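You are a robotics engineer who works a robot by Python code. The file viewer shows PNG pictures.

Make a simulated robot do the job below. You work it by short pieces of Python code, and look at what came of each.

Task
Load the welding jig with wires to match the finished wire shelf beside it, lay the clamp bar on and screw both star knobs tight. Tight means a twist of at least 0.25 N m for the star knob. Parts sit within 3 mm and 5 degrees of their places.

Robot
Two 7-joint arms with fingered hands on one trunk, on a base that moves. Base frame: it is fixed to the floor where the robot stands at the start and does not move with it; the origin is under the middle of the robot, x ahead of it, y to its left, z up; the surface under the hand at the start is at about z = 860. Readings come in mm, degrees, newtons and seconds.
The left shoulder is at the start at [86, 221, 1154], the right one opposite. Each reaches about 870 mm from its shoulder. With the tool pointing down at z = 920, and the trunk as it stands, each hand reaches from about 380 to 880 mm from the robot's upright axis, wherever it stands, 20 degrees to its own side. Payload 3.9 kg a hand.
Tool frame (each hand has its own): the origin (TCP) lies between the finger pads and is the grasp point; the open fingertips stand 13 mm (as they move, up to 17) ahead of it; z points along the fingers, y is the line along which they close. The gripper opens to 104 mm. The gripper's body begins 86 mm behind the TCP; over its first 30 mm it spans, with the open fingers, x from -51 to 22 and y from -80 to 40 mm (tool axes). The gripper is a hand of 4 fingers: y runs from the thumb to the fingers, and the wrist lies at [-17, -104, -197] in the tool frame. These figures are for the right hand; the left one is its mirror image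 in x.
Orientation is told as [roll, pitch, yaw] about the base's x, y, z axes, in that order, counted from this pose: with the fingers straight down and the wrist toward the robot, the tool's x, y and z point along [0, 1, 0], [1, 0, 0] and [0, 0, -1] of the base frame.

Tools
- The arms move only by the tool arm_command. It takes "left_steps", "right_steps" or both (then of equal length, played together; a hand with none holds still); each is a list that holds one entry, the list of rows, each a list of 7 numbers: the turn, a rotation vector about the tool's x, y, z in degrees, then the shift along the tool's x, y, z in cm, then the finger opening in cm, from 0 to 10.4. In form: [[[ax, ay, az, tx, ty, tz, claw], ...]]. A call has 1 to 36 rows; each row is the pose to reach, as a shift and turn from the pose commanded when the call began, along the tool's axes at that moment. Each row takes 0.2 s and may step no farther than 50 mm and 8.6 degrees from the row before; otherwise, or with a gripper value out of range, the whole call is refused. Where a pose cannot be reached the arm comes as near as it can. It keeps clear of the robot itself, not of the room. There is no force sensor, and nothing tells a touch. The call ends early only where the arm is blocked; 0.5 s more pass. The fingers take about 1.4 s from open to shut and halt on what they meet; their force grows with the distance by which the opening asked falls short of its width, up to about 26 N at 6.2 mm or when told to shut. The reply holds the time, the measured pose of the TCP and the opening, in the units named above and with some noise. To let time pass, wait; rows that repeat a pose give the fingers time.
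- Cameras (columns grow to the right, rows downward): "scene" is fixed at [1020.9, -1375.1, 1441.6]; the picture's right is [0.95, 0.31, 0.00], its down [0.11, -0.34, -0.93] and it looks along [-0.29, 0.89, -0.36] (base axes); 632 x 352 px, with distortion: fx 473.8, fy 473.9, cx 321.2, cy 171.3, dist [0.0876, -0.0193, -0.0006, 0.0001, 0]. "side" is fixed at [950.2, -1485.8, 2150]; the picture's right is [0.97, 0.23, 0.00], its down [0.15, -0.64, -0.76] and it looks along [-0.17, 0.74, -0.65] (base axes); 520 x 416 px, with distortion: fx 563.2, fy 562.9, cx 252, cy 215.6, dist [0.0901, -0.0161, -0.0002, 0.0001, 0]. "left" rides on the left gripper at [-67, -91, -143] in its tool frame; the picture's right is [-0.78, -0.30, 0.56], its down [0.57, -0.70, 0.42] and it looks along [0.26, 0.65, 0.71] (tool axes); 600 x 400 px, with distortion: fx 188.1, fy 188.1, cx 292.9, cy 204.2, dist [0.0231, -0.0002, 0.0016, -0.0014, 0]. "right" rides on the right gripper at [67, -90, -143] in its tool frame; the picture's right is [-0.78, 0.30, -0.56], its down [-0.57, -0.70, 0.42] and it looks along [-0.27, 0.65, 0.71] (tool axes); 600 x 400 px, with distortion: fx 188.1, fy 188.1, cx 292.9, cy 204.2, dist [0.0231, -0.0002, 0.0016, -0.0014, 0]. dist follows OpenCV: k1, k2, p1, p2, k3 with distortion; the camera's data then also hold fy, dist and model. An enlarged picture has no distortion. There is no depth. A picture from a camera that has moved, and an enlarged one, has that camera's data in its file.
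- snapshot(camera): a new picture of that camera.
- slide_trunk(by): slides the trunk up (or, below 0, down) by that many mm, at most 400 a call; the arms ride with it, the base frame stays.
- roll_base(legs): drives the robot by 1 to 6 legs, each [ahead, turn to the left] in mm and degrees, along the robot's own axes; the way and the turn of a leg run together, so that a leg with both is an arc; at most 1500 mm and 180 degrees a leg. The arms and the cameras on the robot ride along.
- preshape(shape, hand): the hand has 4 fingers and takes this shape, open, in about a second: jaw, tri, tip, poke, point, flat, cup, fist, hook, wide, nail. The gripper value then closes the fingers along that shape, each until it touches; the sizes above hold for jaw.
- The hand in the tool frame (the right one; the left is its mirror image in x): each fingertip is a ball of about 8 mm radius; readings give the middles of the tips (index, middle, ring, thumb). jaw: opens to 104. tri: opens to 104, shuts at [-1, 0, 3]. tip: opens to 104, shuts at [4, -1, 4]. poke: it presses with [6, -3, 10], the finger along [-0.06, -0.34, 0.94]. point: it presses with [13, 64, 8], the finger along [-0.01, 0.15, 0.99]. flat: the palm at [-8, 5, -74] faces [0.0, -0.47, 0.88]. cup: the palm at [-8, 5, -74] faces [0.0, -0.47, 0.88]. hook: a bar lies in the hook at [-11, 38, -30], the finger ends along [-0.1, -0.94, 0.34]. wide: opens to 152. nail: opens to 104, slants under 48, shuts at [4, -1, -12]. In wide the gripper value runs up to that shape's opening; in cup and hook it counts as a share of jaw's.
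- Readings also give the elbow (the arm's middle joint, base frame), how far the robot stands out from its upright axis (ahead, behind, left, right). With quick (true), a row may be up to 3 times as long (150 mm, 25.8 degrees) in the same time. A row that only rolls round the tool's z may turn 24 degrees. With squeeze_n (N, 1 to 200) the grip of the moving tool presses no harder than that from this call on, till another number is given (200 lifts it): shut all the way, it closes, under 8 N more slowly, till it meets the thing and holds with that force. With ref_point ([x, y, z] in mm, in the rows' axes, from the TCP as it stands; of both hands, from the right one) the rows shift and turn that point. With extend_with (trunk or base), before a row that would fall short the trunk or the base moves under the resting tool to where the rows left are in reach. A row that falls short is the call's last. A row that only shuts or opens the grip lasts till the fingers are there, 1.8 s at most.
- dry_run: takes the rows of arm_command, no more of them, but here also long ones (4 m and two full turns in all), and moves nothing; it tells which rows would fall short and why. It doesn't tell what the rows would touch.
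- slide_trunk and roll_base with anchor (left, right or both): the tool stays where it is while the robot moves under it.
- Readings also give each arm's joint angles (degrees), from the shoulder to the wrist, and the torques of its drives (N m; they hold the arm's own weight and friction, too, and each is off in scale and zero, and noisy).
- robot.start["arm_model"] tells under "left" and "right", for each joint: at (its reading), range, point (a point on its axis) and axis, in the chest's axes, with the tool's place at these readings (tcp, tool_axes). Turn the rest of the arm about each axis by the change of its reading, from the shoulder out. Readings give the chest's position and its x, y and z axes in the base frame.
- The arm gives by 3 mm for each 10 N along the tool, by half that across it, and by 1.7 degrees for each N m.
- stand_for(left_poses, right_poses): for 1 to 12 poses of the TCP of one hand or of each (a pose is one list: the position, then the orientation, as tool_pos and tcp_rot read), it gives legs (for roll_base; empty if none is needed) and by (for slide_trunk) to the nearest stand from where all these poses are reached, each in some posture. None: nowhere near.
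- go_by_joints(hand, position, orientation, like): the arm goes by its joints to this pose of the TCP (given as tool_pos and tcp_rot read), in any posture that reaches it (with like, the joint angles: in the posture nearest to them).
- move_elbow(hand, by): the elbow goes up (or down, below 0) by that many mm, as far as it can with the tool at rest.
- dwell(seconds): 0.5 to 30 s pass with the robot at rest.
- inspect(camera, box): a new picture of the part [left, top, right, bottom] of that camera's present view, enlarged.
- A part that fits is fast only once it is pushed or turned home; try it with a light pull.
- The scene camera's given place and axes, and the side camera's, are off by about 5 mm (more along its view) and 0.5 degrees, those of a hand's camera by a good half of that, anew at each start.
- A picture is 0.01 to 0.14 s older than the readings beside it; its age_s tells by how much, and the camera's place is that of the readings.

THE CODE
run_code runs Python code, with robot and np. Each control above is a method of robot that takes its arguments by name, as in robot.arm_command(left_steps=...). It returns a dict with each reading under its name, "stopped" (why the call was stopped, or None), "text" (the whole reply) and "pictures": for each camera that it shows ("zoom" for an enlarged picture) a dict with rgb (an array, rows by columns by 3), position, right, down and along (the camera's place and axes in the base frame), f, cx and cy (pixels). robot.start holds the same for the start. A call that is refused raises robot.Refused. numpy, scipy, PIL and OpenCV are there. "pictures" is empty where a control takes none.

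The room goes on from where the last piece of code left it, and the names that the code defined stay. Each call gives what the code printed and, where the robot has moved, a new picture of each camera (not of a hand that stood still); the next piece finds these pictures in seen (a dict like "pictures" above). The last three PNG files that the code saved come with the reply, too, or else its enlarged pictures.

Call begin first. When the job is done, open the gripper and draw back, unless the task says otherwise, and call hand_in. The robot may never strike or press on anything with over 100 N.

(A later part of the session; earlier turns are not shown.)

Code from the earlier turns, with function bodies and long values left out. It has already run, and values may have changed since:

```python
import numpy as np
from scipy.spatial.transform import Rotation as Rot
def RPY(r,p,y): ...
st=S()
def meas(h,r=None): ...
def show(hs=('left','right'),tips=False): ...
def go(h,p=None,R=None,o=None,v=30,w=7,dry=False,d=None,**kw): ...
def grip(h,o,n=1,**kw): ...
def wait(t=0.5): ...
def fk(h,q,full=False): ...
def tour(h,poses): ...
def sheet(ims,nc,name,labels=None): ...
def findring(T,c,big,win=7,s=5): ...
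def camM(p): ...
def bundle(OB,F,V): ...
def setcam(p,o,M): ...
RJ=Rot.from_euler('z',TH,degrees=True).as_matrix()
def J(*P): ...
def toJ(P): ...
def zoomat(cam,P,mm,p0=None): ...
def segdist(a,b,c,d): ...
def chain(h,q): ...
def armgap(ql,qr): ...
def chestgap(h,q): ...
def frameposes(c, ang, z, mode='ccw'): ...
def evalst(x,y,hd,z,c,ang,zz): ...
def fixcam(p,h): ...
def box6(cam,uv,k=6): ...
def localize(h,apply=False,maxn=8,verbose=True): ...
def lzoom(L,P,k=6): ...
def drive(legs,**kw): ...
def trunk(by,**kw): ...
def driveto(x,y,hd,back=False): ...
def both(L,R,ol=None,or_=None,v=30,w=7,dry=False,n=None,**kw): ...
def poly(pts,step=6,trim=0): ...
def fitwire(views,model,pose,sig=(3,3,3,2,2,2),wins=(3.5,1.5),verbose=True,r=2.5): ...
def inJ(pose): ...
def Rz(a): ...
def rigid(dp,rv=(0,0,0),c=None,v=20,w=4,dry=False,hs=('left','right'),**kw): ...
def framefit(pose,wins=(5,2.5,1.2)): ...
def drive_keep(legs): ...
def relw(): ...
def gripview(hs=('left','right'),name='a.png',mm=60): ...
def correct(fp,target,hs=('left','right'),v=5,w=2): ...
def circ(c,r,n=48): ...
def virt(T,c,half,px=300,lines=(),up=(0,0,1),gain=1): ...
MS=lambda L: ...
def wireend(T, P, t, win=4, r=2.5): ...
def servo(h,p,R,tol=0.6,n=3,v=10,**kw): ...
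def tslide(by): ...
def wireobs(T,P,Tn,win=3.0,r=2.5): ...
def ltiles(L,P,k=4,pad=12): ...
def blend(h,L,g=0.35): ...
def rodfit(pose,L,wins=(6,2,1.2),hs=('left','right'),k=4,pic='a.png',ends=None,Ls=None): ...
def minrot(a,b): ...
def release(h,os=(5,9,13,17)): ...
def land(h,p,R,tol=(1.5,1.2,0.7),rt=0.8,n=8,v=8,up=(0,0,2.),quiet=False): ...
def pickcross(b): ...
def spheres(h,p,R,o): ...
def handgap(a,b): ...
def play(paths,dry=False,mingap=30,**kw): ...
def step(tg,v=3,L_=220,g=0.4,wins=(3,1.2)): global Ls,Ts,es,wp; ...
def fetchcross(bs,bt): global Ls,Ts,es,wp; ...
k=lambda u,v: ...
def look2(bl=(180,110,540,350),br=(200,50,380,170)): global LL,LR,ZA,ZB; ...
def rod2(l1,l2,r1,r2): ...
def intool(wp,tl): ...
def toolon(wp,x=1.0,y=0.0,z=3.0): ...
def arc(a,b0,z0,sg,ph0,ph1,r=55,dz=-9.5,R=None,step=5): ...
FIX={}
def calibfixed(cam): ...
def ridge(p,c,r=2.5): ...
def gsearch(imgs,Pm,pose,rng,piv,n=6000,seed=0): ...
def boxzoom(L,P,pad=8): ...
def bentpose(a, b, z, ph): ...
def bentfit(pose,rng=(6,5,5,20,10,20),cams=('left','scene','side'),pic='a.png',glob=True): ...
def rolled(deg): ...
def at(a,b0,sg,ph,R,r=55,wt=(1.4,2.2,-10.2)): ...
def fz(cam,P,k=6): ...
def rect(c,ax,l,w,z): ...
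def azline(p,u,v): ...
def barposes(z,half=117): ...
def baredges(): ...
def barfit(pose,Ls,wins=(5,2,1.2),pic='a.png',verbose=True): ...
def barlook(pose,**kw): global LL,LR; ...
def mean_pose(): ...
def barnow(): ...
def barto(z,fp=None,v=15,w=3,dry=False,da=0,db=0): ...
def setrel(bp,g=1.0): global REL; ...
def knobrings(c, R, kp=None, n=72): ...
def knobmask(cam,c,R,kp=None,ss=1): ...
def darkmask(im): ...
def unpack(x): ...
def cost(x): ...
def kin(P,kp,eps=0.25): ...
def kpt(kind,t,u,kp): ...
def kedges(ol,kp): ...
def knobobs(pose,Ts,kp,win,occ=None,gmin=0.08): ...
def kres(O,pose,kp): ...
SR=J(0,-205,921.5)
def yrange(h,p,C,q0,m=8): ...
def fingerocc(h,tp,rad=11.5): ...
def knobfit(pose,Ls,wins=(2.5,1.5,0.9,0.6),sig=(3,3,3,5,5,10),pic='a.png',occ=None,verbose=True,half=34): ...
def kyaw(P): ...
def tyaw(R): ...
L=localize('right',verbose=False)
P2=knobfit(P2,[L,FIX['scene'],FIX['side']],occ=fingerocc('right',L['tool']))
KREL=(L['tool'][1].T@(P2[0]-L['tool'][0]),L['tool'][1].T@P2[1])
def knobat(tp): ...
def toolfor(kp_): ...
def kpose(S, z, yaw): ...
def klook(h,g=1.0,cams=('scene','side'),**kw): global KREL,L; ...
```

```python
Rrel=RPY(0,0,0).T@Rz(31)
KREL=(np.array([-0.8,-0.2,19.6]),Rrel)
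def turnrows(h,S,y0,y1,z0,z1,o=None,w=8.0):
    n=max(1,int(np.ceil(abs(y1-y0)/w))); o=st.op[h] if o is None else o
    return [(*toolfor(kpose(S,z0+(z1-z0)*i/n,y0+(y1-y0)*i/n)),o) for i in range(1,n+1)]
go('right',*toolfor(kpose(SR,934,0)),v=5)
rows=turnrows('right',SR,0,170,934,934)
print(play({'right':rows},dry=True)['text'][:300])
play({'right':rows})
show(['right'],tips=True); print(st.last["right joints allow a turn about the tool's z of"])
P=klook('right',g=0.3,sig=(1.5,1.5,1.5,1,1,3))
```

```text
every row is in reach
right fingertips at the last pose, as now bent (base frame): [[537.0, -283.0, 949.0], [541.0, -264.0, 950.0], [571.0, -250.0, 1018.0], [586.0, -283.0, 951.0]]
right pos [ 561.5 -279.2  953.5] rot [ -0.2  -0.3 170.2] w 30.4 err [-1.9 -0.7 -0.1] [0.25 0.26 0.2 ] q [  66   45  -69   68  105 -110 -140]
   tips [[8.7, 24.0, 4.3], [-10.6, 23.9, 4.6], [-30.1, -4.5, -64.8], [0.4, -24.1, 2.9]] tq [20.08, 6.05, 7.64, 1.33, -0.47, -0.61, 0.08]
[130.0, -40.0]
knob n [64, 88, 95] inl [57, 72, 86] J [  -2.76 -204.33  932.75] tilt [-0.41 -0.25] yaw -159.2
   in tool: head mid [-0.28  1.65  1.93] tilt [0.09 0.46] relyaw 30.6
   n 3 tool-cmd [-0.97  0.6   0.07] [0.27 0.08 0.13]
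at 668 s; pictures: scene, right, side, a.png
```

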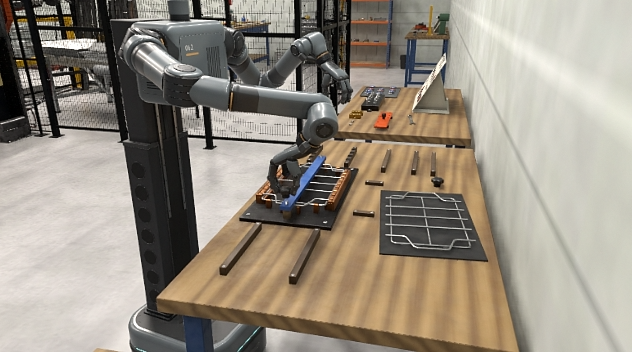

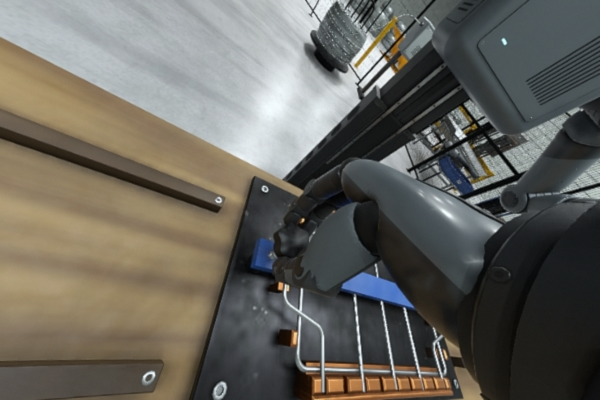

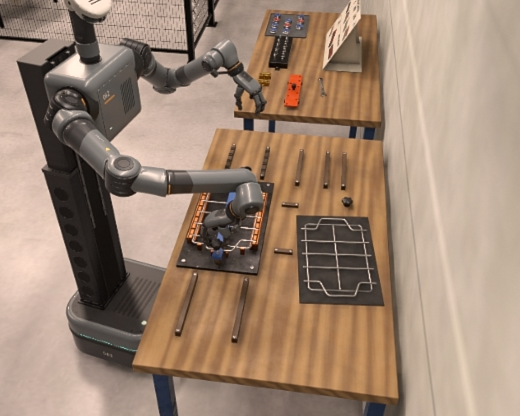

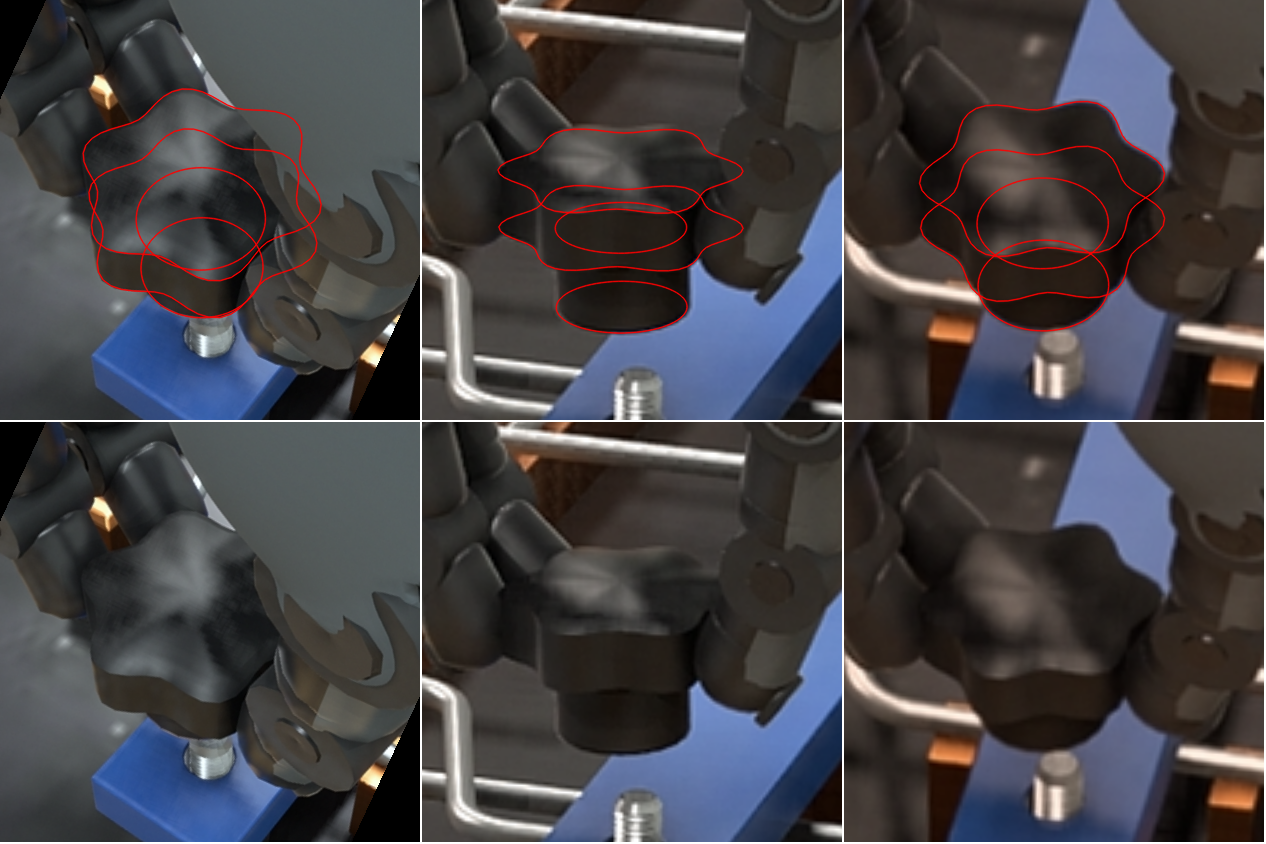

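```python
KREL=(np.array([-0.7,0.3,20.2]),Rrel)
def kcal(h,S,y0,ys,z=934):
    D=[]; y=y0; ims=[]
    for y1 in ys:
        play({h:turnrows(h,S,y,y1,z,z)}); y=y1
        L=localize(h,verbose=False,maxn=5); tg=kpose(S,z,y)
        P=knobfit(knobat(L['tool']),[L,FIX['scene'],FIX['side']],occ=fingerocc(h,L['tool']),sig=(2,2,2,.5,.5,3),verbose=False,pic=None)
        P2=knobfit(P,[FIX['scene'],FIX['side']],occ=fingerocc(h,L['tool']),sig=(1,1,1,.3,.3,2),wins=(1.2,.8,.6),verbose=False,pic=None)
        ims.append(virt([fz('scene',P2[0])],P2[0]+[0,0,8],34,300,knobrings(*P2))['rgb'])
        m=meas(h)[0]-st.cmd[h][0]
        print(y,'n',L['n'],'3cam',P[0]-tg[0],'fix',P2[0]-tg[0],'loc',L['tool'][0]-st.cmd[h][0],'meas',m,'intool',L['tool'][1].T@(P[0]-L['tool'][0]))
        D.append((y,P[0]-tg[0],P2[0]-tg[0],L['tool'][0]-st.cmd[h][0],m))
    sheet(ims,5,'a.png'); return D
DR=kcal('right',SR,170,[160,120,80,40,0,-40,-80,-20,60,140])
```

```text
160 n 2 3cam [-1.91  0.34 -0.79] fix [-1.75  0.31 -0.72] loc [ 1.01 -1.36 -0.89] meas [-0.48 -2.19 -0.6 ] intool [-1.23  3.59 20.11]
120 n 5 3cam [-1.09  1.22 -0.02] fix [-1.14  1.9  -0.31] loc [-2.29  0.73  0.45] meas [-2.38  0.36 -0.1 ] intool [-1.93  0.04 20.68]
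80 n 3 3cam [-0.59  0.42 -0.68] fix [-0.6   0.91 -0.77] loc [-0.59 -0.59 -1.13] meas [-1.09 -1.08 -0.6 ] intool [-0.56  1.21 19.75]
40 n 3 3cam [ 0.66 -0.3  -1.59] fix [ 0.81 -0.64 -1.34] loc [ 0.65 -0.66 -0.9 ] meas [-0.65 -1.49 -0.6 ] intool [-0.5   0.44 20.89]
0 n 5 3cam [-0.07 -1.32 -0.78] fix [-0.09 -1.1  -0.68] loc [ 1.09 -0.9   1.05] meas [ 0.77 -0.15  0.5 ] intool [-1.1  -0.99 22.03]
-40 n 5 3cam [-1.47 -1.07 -0.31] fix [-1.23 -1.48  0.03] loc [-1.42 -0.5   0.59] meas [-2.25 -0.28  0.3 ] intool [-1.11  0.61 21.11]
-80 n 4 3cam [-2.42 -0.71 -1.31] fix [-2.39 -0.43 -1.39] loc [-2.96 -1.02 -0.27] meas [-1.47 -0.47 -0.2 ] intool [-0.03  0.2  21.24]
-20 n 5 3cam [-0.27 -0.51 -0.52] fix [-0.2  -0.26 -0.54] loc [-0.82 -0.37  0.56] meas [-0.59 -0.11  0.3 ] intool [-0.75  0.79 21.28]
60 n 3 3cam [-0.29  0.28 -0.72] fix [-0.28  0.43 -0.69] loc [-0.33 -0.38 -0.06] meas [-0.48  0.36  0.2 ] intool [-0.36  0.9  20.86]
140 n 4 3cam [-0.59  1.21 -0.34] fix [-0.5   1.41 -0.53] loc [0.06 2.5  1.04] meas [0.09 0.88 1.2 ] intool [ 0.75 -0.   21.58]
at 690 s; pictures: scene, right, side, a.png
```

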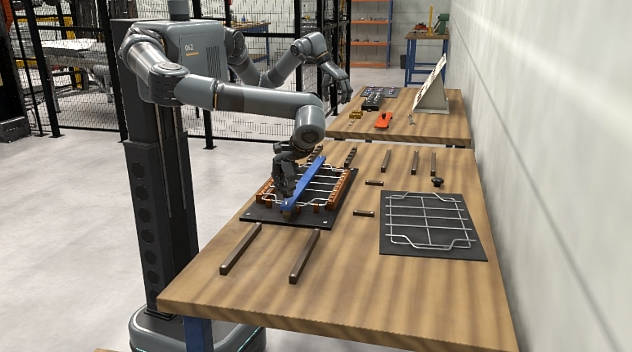

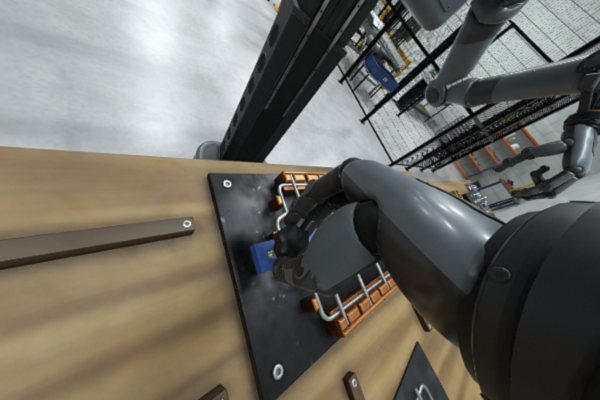

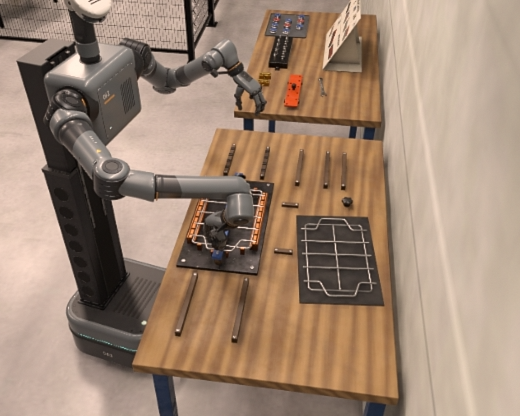

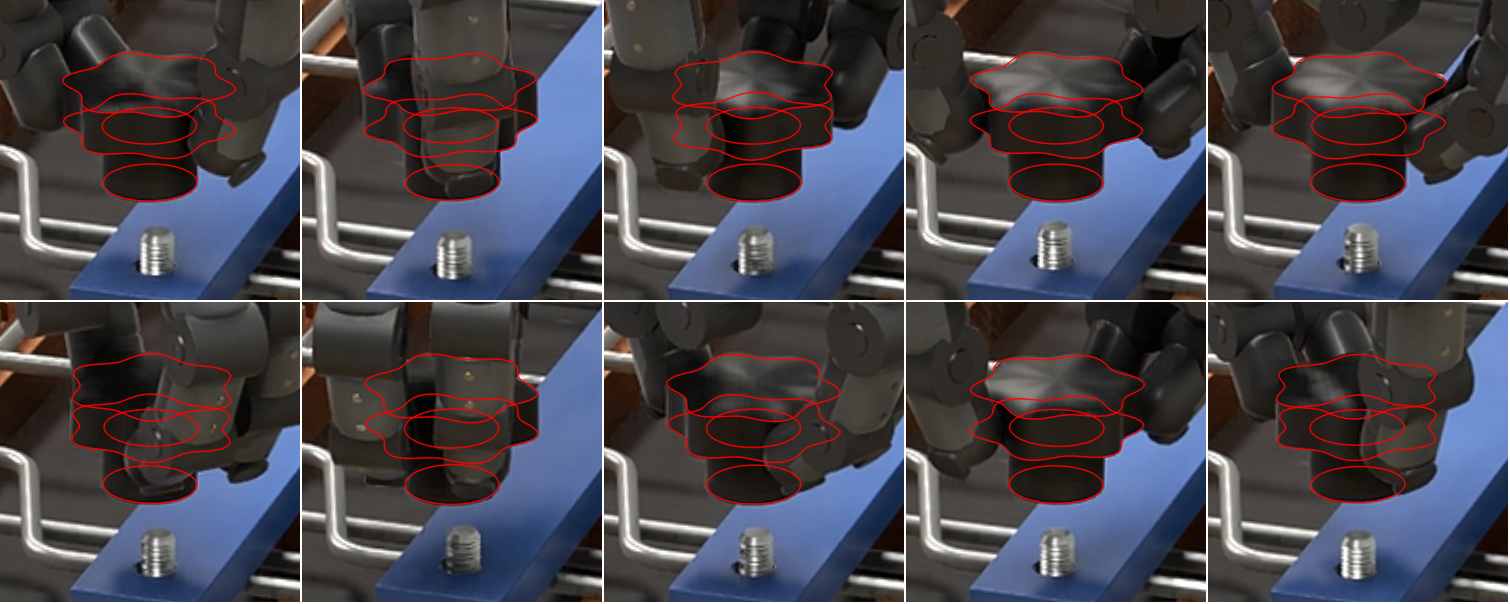

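```python
def kapply(h,D):
    global KREL
    A=[];b=[]
    for y,e3,ef,_,_ in D:
        R=RPY(0,0,y); A+=[[1,0,R[0,0],R[0,1]],[0,1,R[1,0],R[1,1]]]; b+=list(((e3+ef)/2)[:2])
    s=np.linalg.lstsq(np.array(A),np.array(b),rcond=None)[0]; ez=np.mean([(d[1][2]+d[2][2])/2 for d in D])
    print('e0',s[:2],'e1',s[2:],'ez',ez,'rms',np.std(np.array(A)@s-b))
    st.cmd[h]=(st.cmd[h][0]+[s[0],s[1],0],st.cmd[h][1]); KREL=(KREL[0]+[s[2],s[3],-ez],KREL[1]); print(KREL[0])
kapply('right',DR)
def kcheck(h,S,z,y,pic='a.png',fix=False):
    global L
    L=localize(h,verbose=False,maxn=5); tg=kpose(S,z,y)
    P=knobfit(knobat(L['tool']),[L,FIX['scene'],FIX['side']],occ=fingerocc(h,L['tool']),sig=(2,2,2,1,1,4),verbose=False,pic=None)
    P2=knobfit(P,[FIX['scene'],FIX['side']],occ=fingerocc(h,L['tool']),sig=(1,1,1,.7,.7,2),wins=(1.2,.8,.6),verbose=False,pic=pic)
    print('y',y,'z cmd',z,'knob off',(P[0]-S)[:2],(P2[0]-S)[:2],'z',round(P[0][2],2),round(P2[0][2],2),'tilt',P2[1][:2,2]*57.3,'dyaw',round((kyaw(P2)-kyaw(tg)+30)%60-30,1),'meas-cmd',meas(h)[0]-st.cmd[h][0],'w',st.last[h+'_gripper_width'],'tq',st.last[h+'_joint torques'])
    return P2
play({'right':turnrows('right',SR,140,168,934,926)})
go('right',*toolfor(kpose(SR,923,168)),v=2)
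P=kcheck('right',SR,923,168)
```

```text
e0 [-1.15  0.02] e1 [-0.86  0.81] ez -0.6994578759459728 rms 0.4273687258125224
[-1.56  1.11 20.9 ]
y 168 z cmd 923 knob off [0.3 0.4] [0.33 0.56] z 921.92 921.92 tilt [-1.21 -0.33] dyaw 0.5 meas-cmd [ 1.2 -0.1  0.5] w 30.9 tq [20.04, 6.9, 7.72, 0.96, -0.38, -0.59, 0.03]
at 692 s; pictures: scene, right, side, a.png
```

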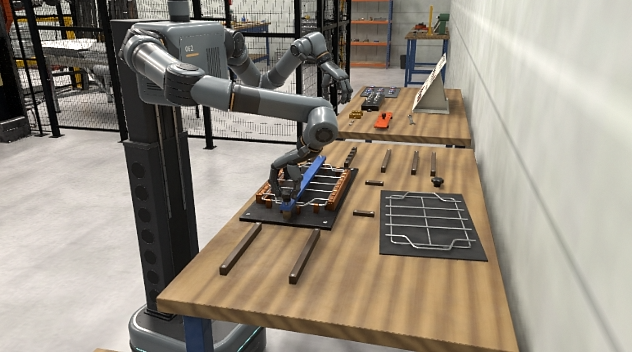

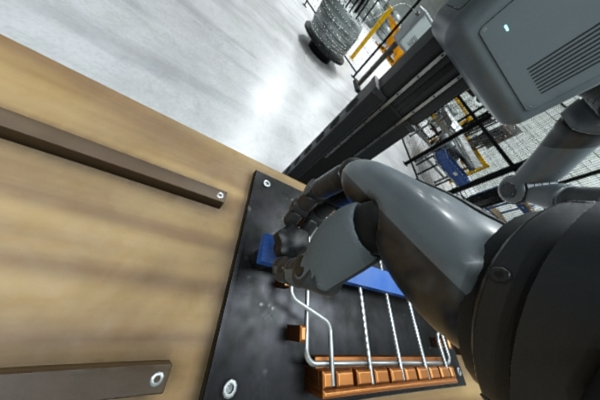

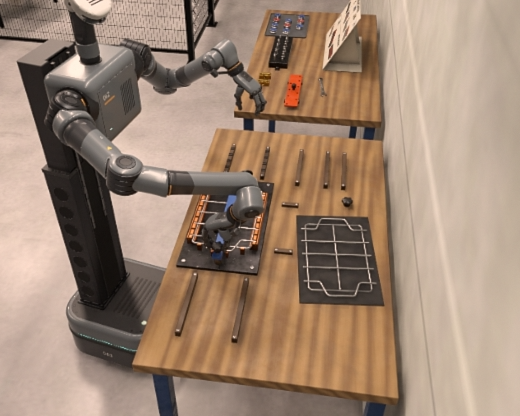

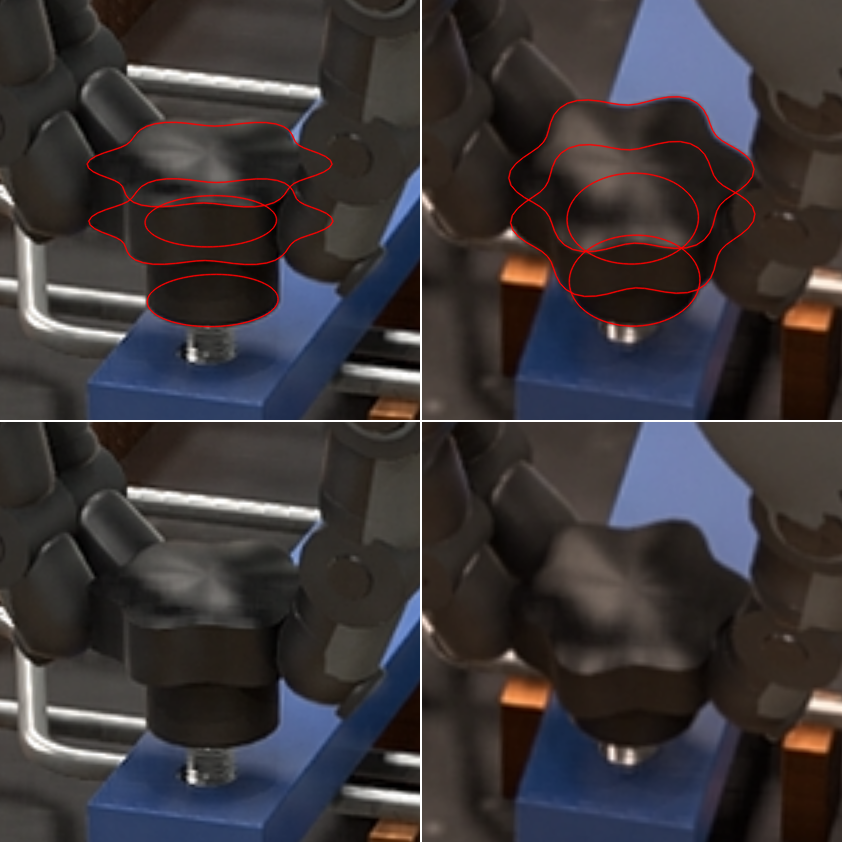

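```python
for z in (921,919.5,918):
    go('right',*toolfor(kpose(SR,z,168)),v=2)
    P=kcheck('right',SR,z,168)
    if P[0][2]-z>1.5: break
```

```text
y 168 z cmd 921 knob off [0.   0.26] [0.15 0.33] z 920.0 919.82 tilt [-1.22 -0.04] dyaw 0.9 meas-cmd [ 0.1  1.  -0.4] w 30.6 tq [19.83, 6.66, 7.61, 0.96, -0.39, -0.62, 0.03]
y 168 z cmd 919.5 knob off [0.17 0.09] [0.33 0.23] z 918.67 918.71 tilt [-0.97 -0.12] dyaw 1.3 meas-cmd [1.3 0.1 0.6] w 30.7 tq [19.78, 6.21, 7.75, 1.28, -0.16, -0.55, -0.01]
y 168 z cmd 918 knob off [ 0.23 -0.32] [ 0.43 -0.49] z 917.66 917.68 tilt [-0.17  0.02] dyaw 1.7 meas-cmd [ 1.7 -0.1  0.4] w 31.3 tq [19.63, 5.26, 7.8, 1.23, -0.13, -0.38, -0.03]
at 695 s; pictures: scene, right, side, a.png
```

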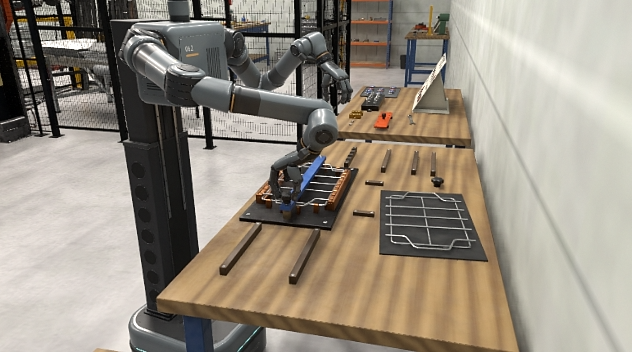

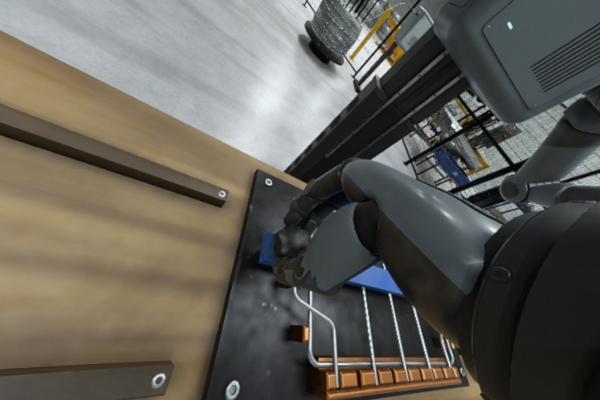

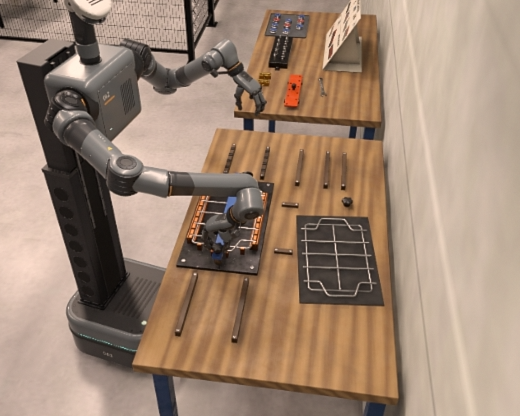

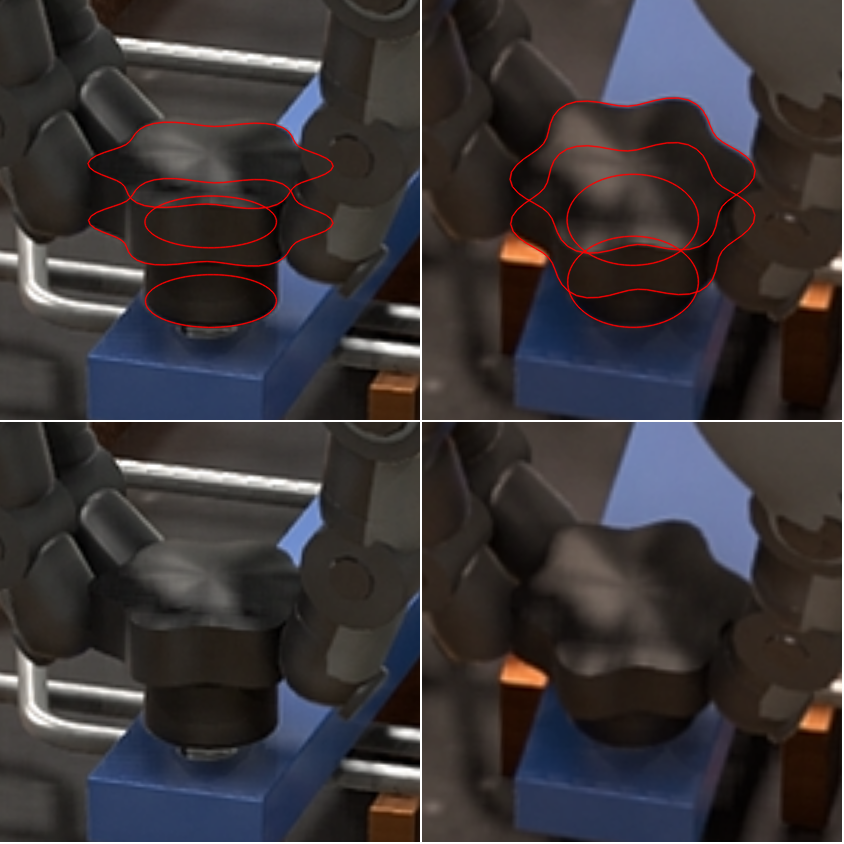

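```python
for z in (916.5,):
    go('right',*toolfor(kpose(SR,z,168)),v=2)
    P=kcheck('right',SR,z,168)
```

```text
y 168 z cmd 916.5 knob off [ 0.21 -0.21] [ 0.35 -0.32] z 917.5 917.51 tilt [-0.13  0.01] dyaw 1.8 meas-cmd [-0.4 -1.   0. ] w 32.3 tq [18.05, 5.65, 7.04, 1.22, -0.13, -0.25, -0.05]
at 697 s; pictures: scene, side, a.png
```

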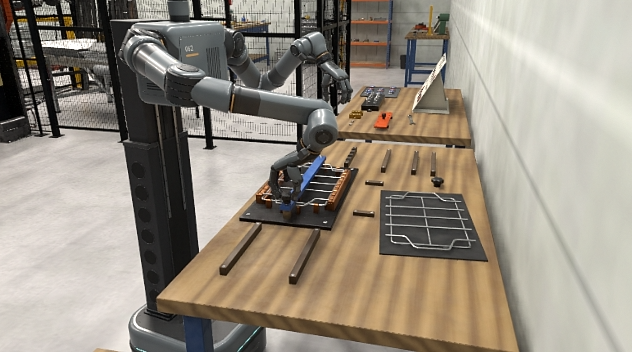

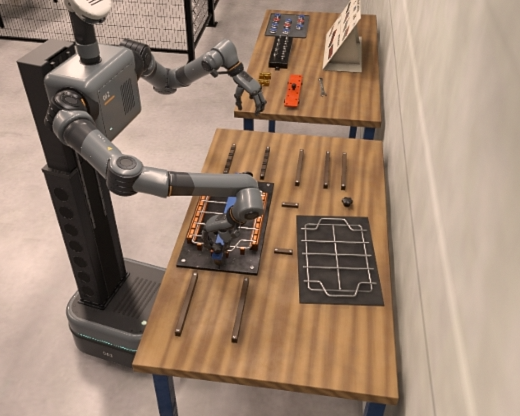

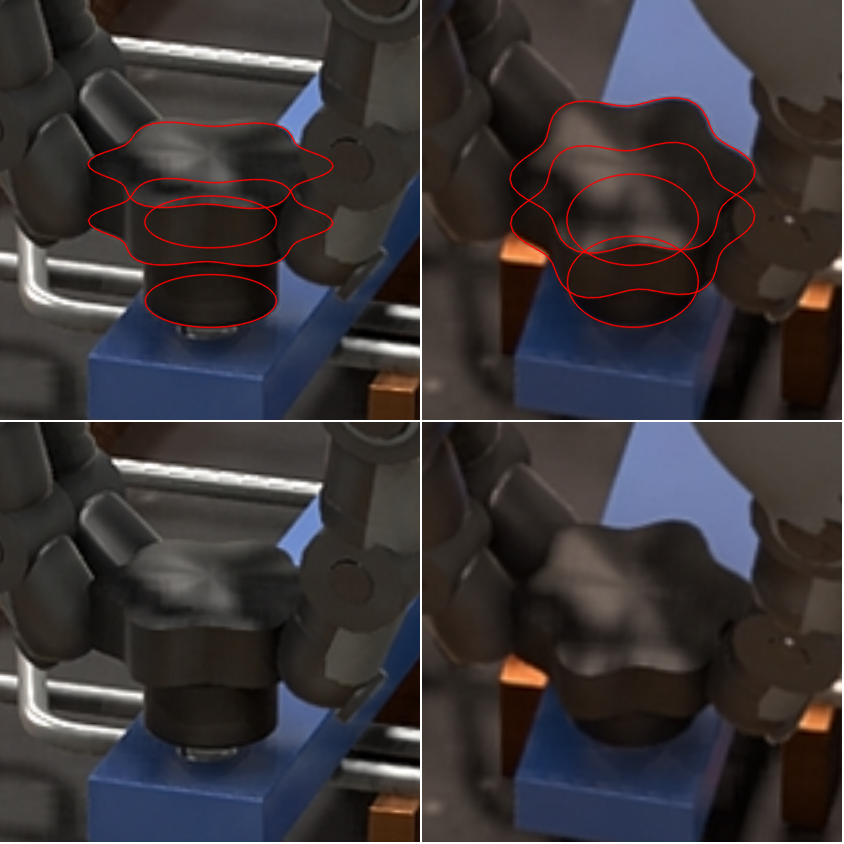

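```python
play({'right':turnrows('right',SR,168,40,916.5,916.1)})
P=kcheck('right',SR,916.1,40,pic='b.png')
play({'right':turnrows('right',SR,40,-72,916.1,915.7)})
P=kcheck('right',SR,915.7,-72)
show(['right'],tips=True)
```

```text
y 40 z cmd 916.1 knob off [ 0.23 -0.16] [ 0.24 -0.03] z 917.21 917.16 tilt [ 0.07 -0.57] dyaw 2.8 meas-cmd [0.32 0.67 0.3 ] w 30.1 tq [12.0, 8.98, 8.4, -0.73, -0.76, 0.18, -0.1]
y -72 z cmd 915.7 knob off [ 0.02 -0.33] [0.36 0.12] z 916.73 916.58 tilt [-0.01 -0.25] dyaw 3.9 meas-cmd [ 2.23 -0.29  1.2 ] w 31.6 tq [12.3, 5.7, 7.09, 3.24, -0.49, -0.69, -0.08]
right pos [ 567.1 -276.5  937.8] rot [  0.1   0.1 -72.1] w 31.6 err [ 2.23 -0.29  1.2 ] [ 0.13 -0.06 -0.1 ] q [  44   53  -64  108   33 -104  125]
   tips [[9.3, 22.7, 3.8], [-11.5, 24.1, 4.4], [-30.3, -5.0, -65.0], [-0.1, -23.4, 2.1]] tq [12.3, 5.7, 7.09, 3.24, -0.49, -0.69, -0.08]
at 705 s; pictures: scene, right, side, b.png, a.png
```

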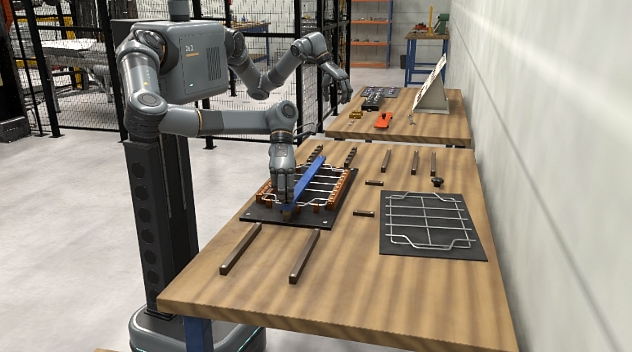

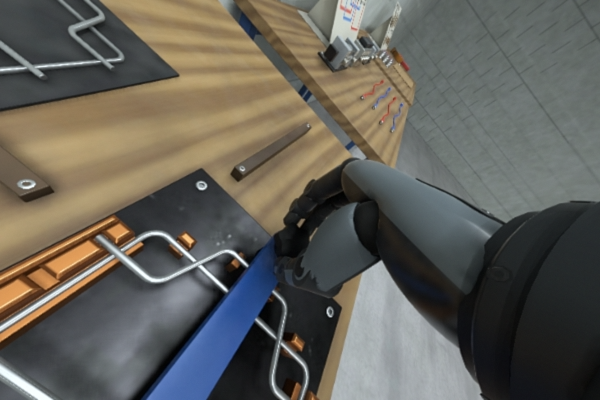

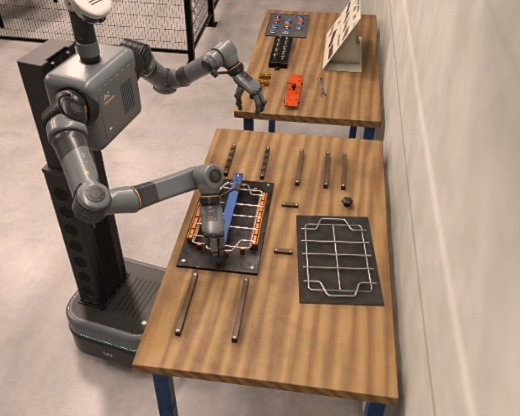

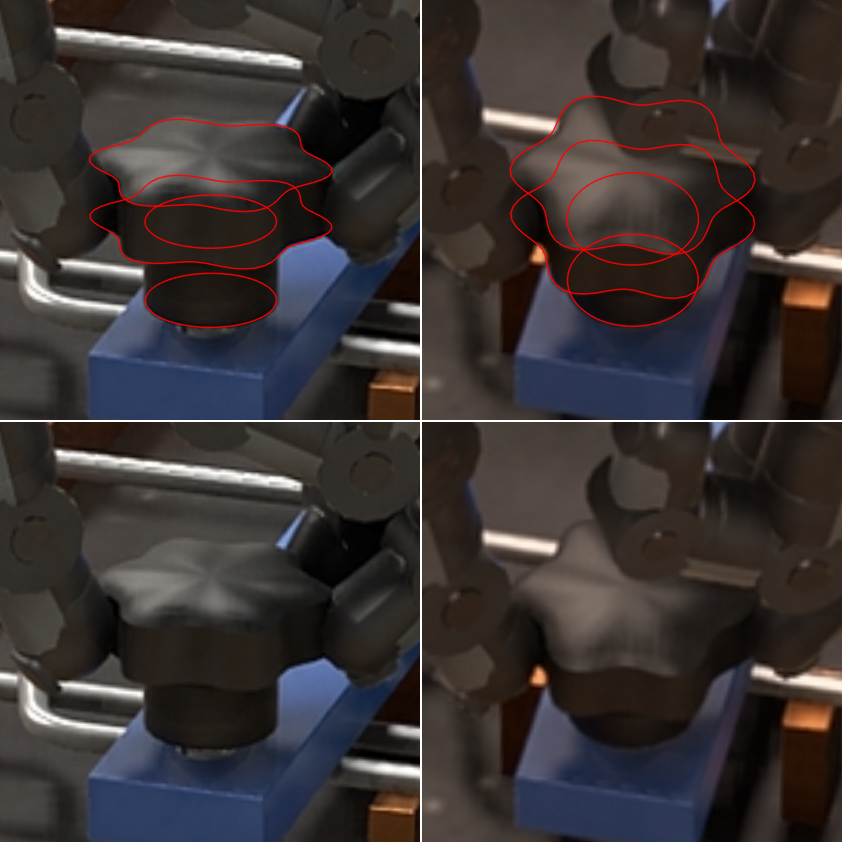

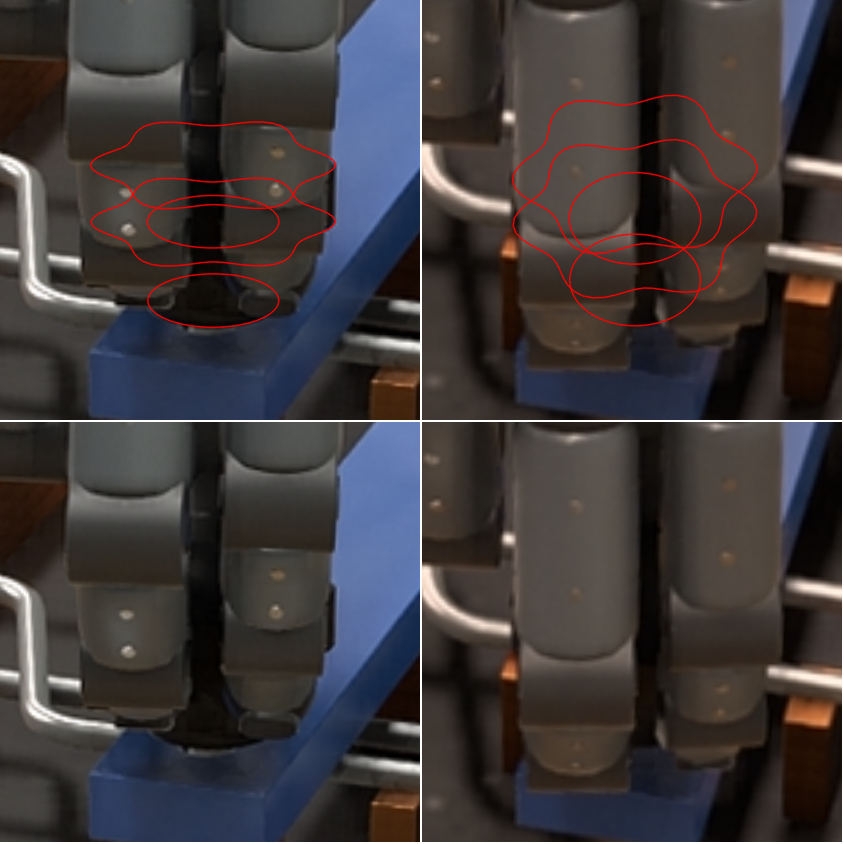

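```python
h='right'
q=np.array(st.last[h+'_joint angles']); Pp,RR,pts,axs=fk(h,q,True)
print('j7 axis in tool',RR.T@axs[6],'moment arm',RR.T@np.cross(axs[6],Pp-pts[6]),'pt',RR.T@(pts[6]-Pp))
def kfree(S,z,yawguess,cams=('scene','side'),pic='a.png',h=None):
    Ls=[FIX[c] for c in cams]; occ=fingerocc(h,meas(h)) if h else None
    P=knobfit((np.array([S[0]+0.2,S[1]-0.1,z]),Rz(yawguess)),Ls,sig=(.5,.3,1.5,.3,.3,10),wins=(2,1.2,.8,.6),occ=occ,verbose=False,pic=pic)
    print(' knob off',(P[0]-S)[:2],'z',round(P[0][2],2),'yaw',round(kyaw(P),1),'mod60',round(kyaw(P)%60,1)); return P
grip(h,33); grip(h,42); grip(h,52)
show([h],tips=True)
play({h:turnrows(h,SR,-72,172,916.6,916.6)})
show([h],tips=True)
P=kfree(SR,916.6,172+31,h=h)
```

```text
j7 axis in tool [-0.   0.6  0.8] moment arm [ 34.91  13.44 -10.12] pt [ -16.81  -71.28 -152.61]
right pos [ 566.  -277.   937.1] rot [ -0.1   0.2 -71.8] w 49.9 err [ 1.13 -0.79  0.5 ] [0.16 0.16 0.2 ] q [  44   53  -64  108   33 -104  125]
   tips [[9.8, 33.8, 3.6], [-10.9, 34.1, 3.1], [-30.2, -7.5, -54.5], [0.2, -33.7, 3.2]] tq [14.59, 5.32, 8.68, 3.43, -1.28, -0.38, 0.03]
right pos [ 565.  -277.2  938.2] rot [ -0.1  -0.3 172.1] w 49.8 err [0.38 2.25 0.7 ] [0.14 0.28 0.1 ] q [  69   43  -75   64  107 -107 -144]
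   tips [[9.8, 33.8, 3.6], [-10.9, 34.1, 3.1], [-30.2, -7.5, -54.5], [0.2, -33.7, 3.2]] tq [20.04, 5.92, 7.25, 0.24, -0.43, -0.66, 0.07]
 knob off [ 0.25 -0.28] z 916.7 yaw -157.7 mod60 22.3
at 714 s; pictures: scene, right, side, a.png
```

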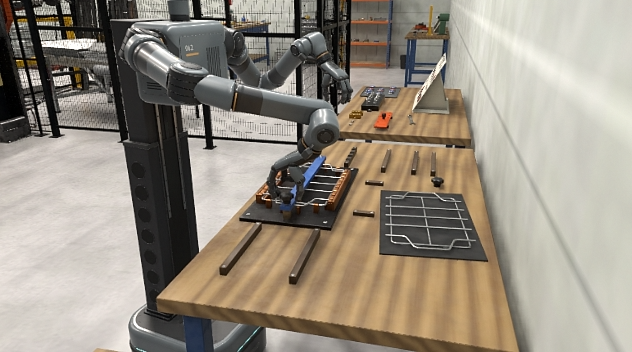

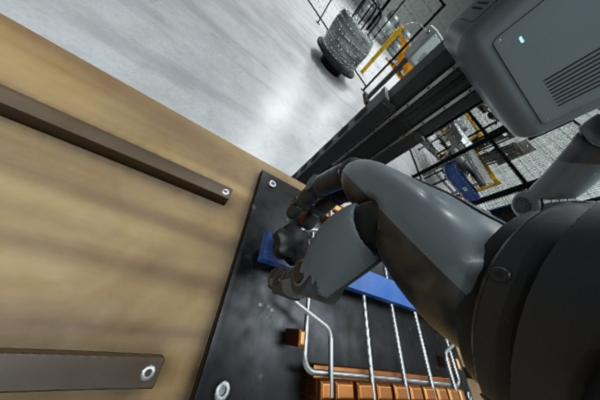

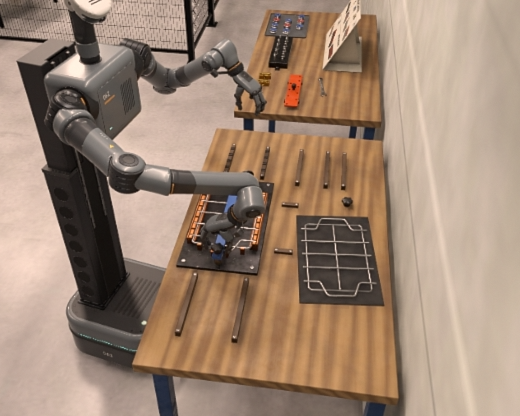

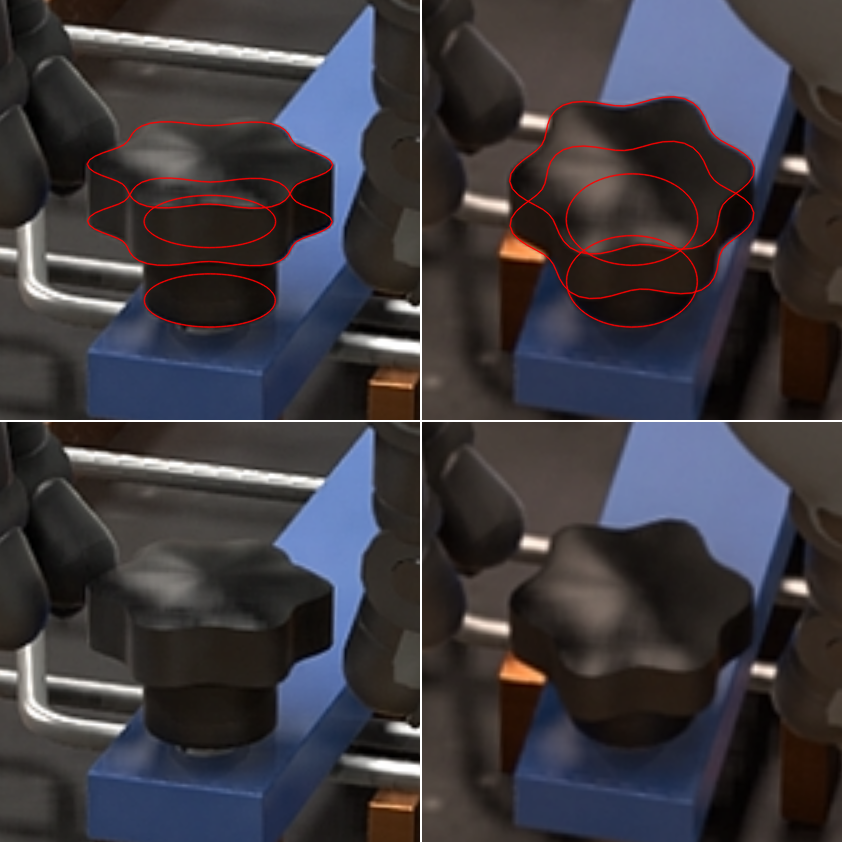

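```python
ST={'y':172.0}
def stroke(h,S,P,ytop,ybot,stepdeg=60,lim=0.22,sq=15,press=0.3):
    z=P[0][2]; y0=ytop-((ytop+31-kyaw(P))%60)
    play({h:turnrows(h,S,ST['y'],y0,z+0.3,z+0.3)}); ST['y']=y0
    t0=np.array(st.last[h+'_joint torques'])
    grip(h,42); grip(h,20,squeeze_n=sq)
    y=y0; log=[(round(y),st.last[h+'_gripper_width'],round(st.last[h+'_joint torques'][6],2))]; hit=False
    while y>ybot+0.5:
        y1=max(ybot,y-stepdeg); z1=z-press-(y0-y1)*1.25/360; z0=z-press-(y0-y)*1.25/360
        play({h:turnrows(h,S,y,y1,z0,z1)}); y=y1; ST['y']=y; ST['z']=z1
        tq=st.last[h+'_joint torques'][6]; log.append((round(y),st.last[h+'_gripper_width'],round(tq,2)))
        if abs(tq)>lim: hit=True; break
    print(' ',log)
    return hit,y0-y
def unwind(h,S,P,turned,ytop):
    z=P[0][2]-turned*1.25/360
    grip(h,33); grip(h,42); grip(h,52)
    yk=kyaw(P)-turned+2; y0=ytop-((ytop+31-yk)%60)
    play({h:turnrows(h,S,ST['y'],y0,z+0.3,z+0.3)}); ST['y']=y0
    return kfree(S,z,yk,h=h)
for i in range(2):
    hit,t=stroke(h,SR,P,176,-68)
    if hit: break
    P=unwind(h,SR,P,t,176)
```

```text
[(171, 29.1, 0.05), (111, 28.7, 0.06), (51, 27.6, 0.07), (-9, 29.9, -0.04), (-68, 29.8, -0.02)]
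 knob off [ 0.25 -0.29] z 915.9 yaw -33.8 mod60 26.2
  [(175, 30.1, 0.01), (115, 29.2, 0.01), (55, 30.3, 0.11), (-5, 30.4, -0.03), (-65, 30.4, 0.01), (-68, 30.4, -0.05)]
 knob off [ 0.28 -0.38] z 915.11 yaw 85.6 mod60 25.6
at 755 s; pictures: scene, side, a.png
```

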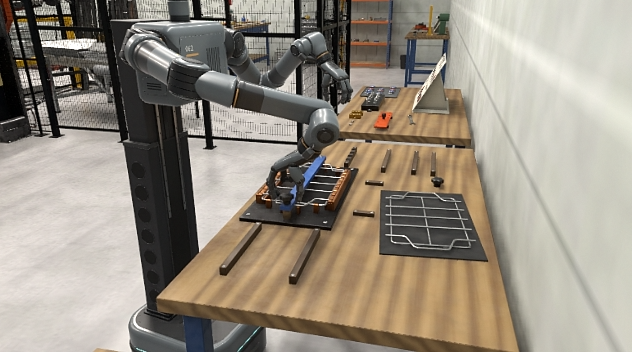

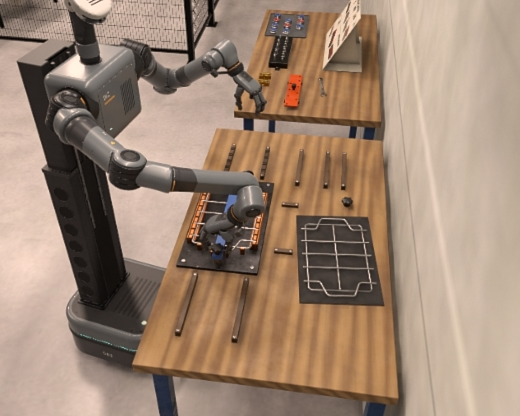

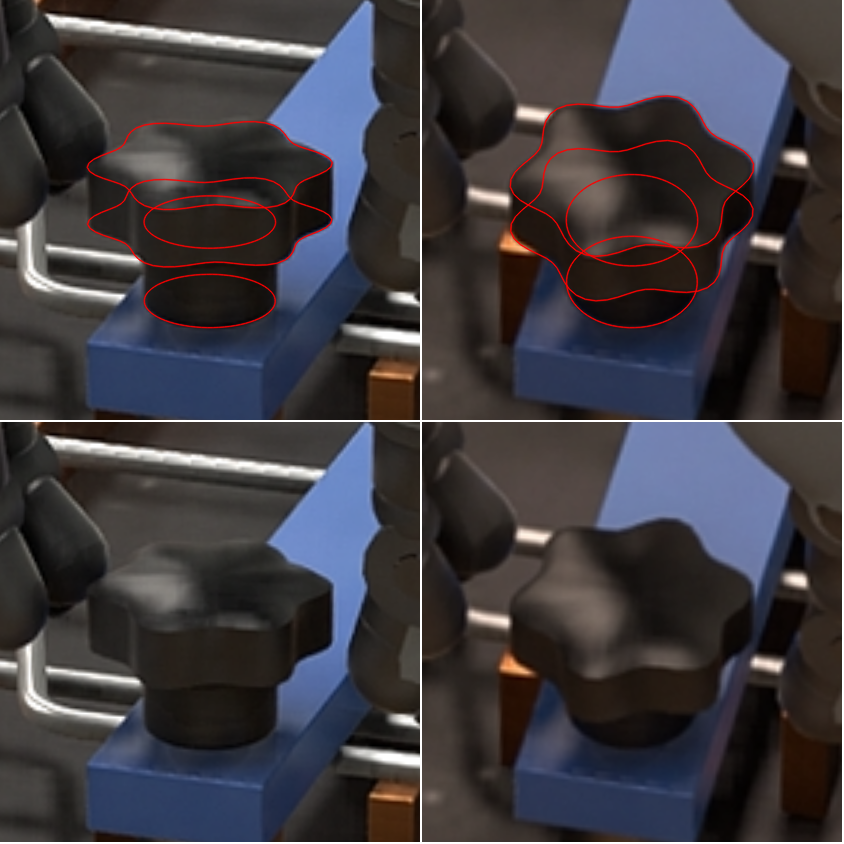

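```python
for i in range(3):
    hit,t=stroke(h,SR,P,178,-68,stepdeg=62 if i<2 else 31)
    if hit: print('hit'); break
    P=unwind(h,SR,P,t,178)
```

```text
[(175, 31.9, 0.05), (113, 31.5, 0.08), (51, 31.1, 0.03), (-11, 31.1, -0.02), (-68, 30.4, -0.07)]
 knob off [ 0.2  -0.29] z 914.2 yaw -153.7 mod60 26.3
  [(175, 29.2, -0.02), (113, 28.9, 0.01), (51, 28.9, -0.1), (-11, 28.8, -0.04), (-68, 28.8, -0.15)]
 knob off [ 0.34 -0.52] z 913.52 yaw -34.8 mod60 25.2
  [(174, 30.1, 0.01), (143, 30.8, 0.04), (112, 31.0, 0.01), (81, 31.0, -0.03), (50, 31.0, 0.07), (19, 31.1, 0.05), (-12, 31.6, 0.01), (-43, 31.6, -0.05), (-68, 31.6, -0.05)]
 knob off [ 0.33 -0.57] z 912.73 yaw 85.4 mod60 25.4
at 814 s; pictures: scene, side, a.png
```

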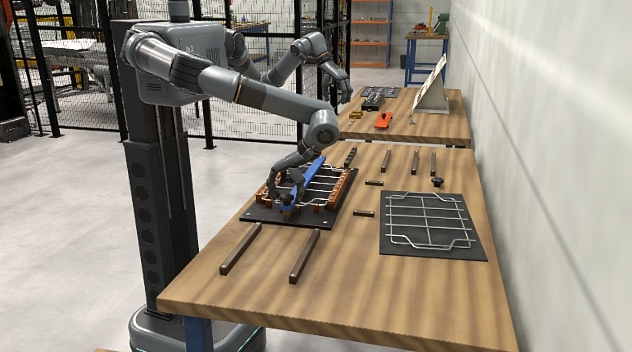

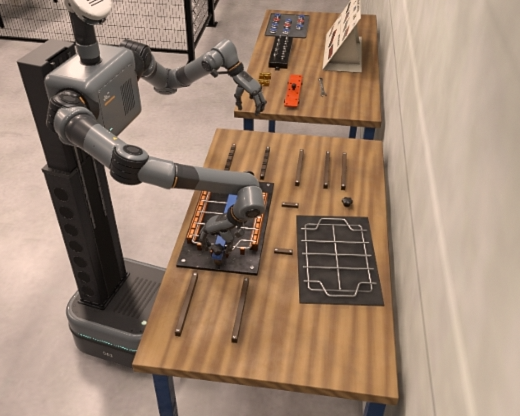

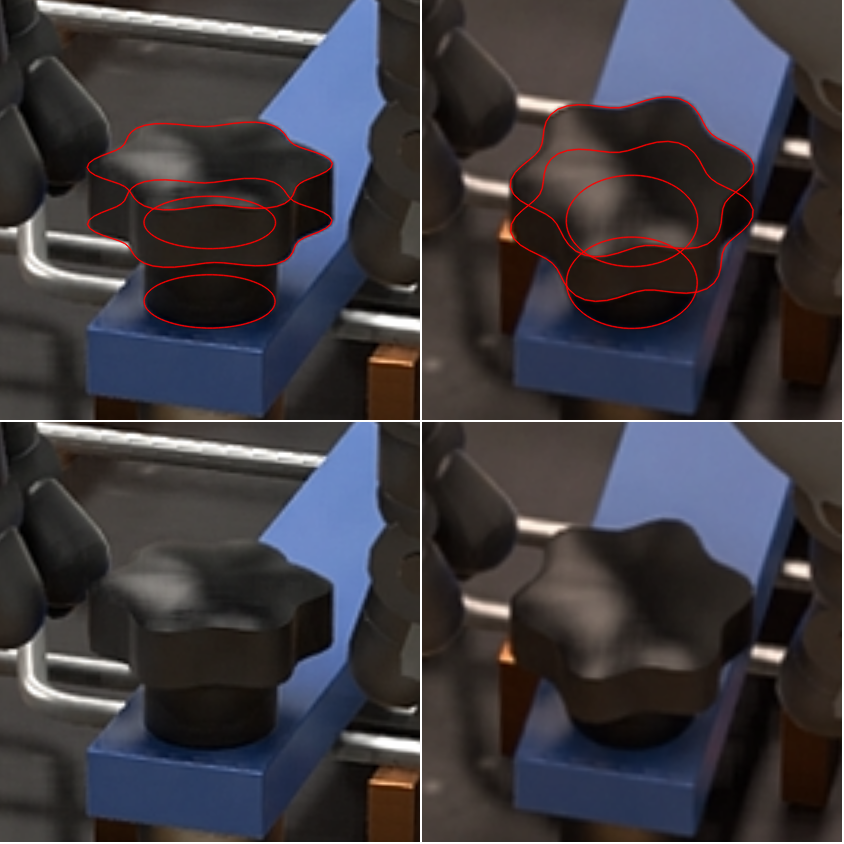

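```python
hit,t=stroke(h,SR,P,178,-68,stepdeg=15,lim=0.2,sq=26,press=0.1)
print(hit,t); show([h],tips=True)
P1=kcheck(h,SR,ST['z'],ST['y'])
```

```text
[(174, 28.0, 0.01), (159, 27.5, 0.01), (144, 27.7, 0.1), (129, 27.7, 0.04), (114, 27.6, 0.13), (99, 27.6, 0.18), (84, 27.6, 0.32)]
True 90.0
right pos [ 562.4 -278.9  933.6] rot [ 0.3  0.  84.8] w 27.6 err [ 0.33 -0.2   0.38] [0.03 0.3  0.43] q [ 70  70 -87  88 133 -55 -80]
   tips [[9.2, 21.9, 3.1], [-11.8, 22.8, 3.6], [-30.5, -4.6, -63.9], [-1.9, -23.8, 3.4]] tq [16.76, 7.39, 9.53, -0.88, 0.08, 0.46, 0.32]
y 84.37046876516064 z cmd 912.3155973962886 knob off [ 0.24 -0.39] [ 0.29 -0.41] z 912.41 912.68 tilt [ 0.1  -0.45] dyaw 7.1 meas-cmd [ 0.33 -0.2   0.38] w 27.6 tq [17.06, 6.79, 9.39, -1.31, -0.02, 0.45, 0.23]
at 823 s; pictures: scene, right, side, a.png
```

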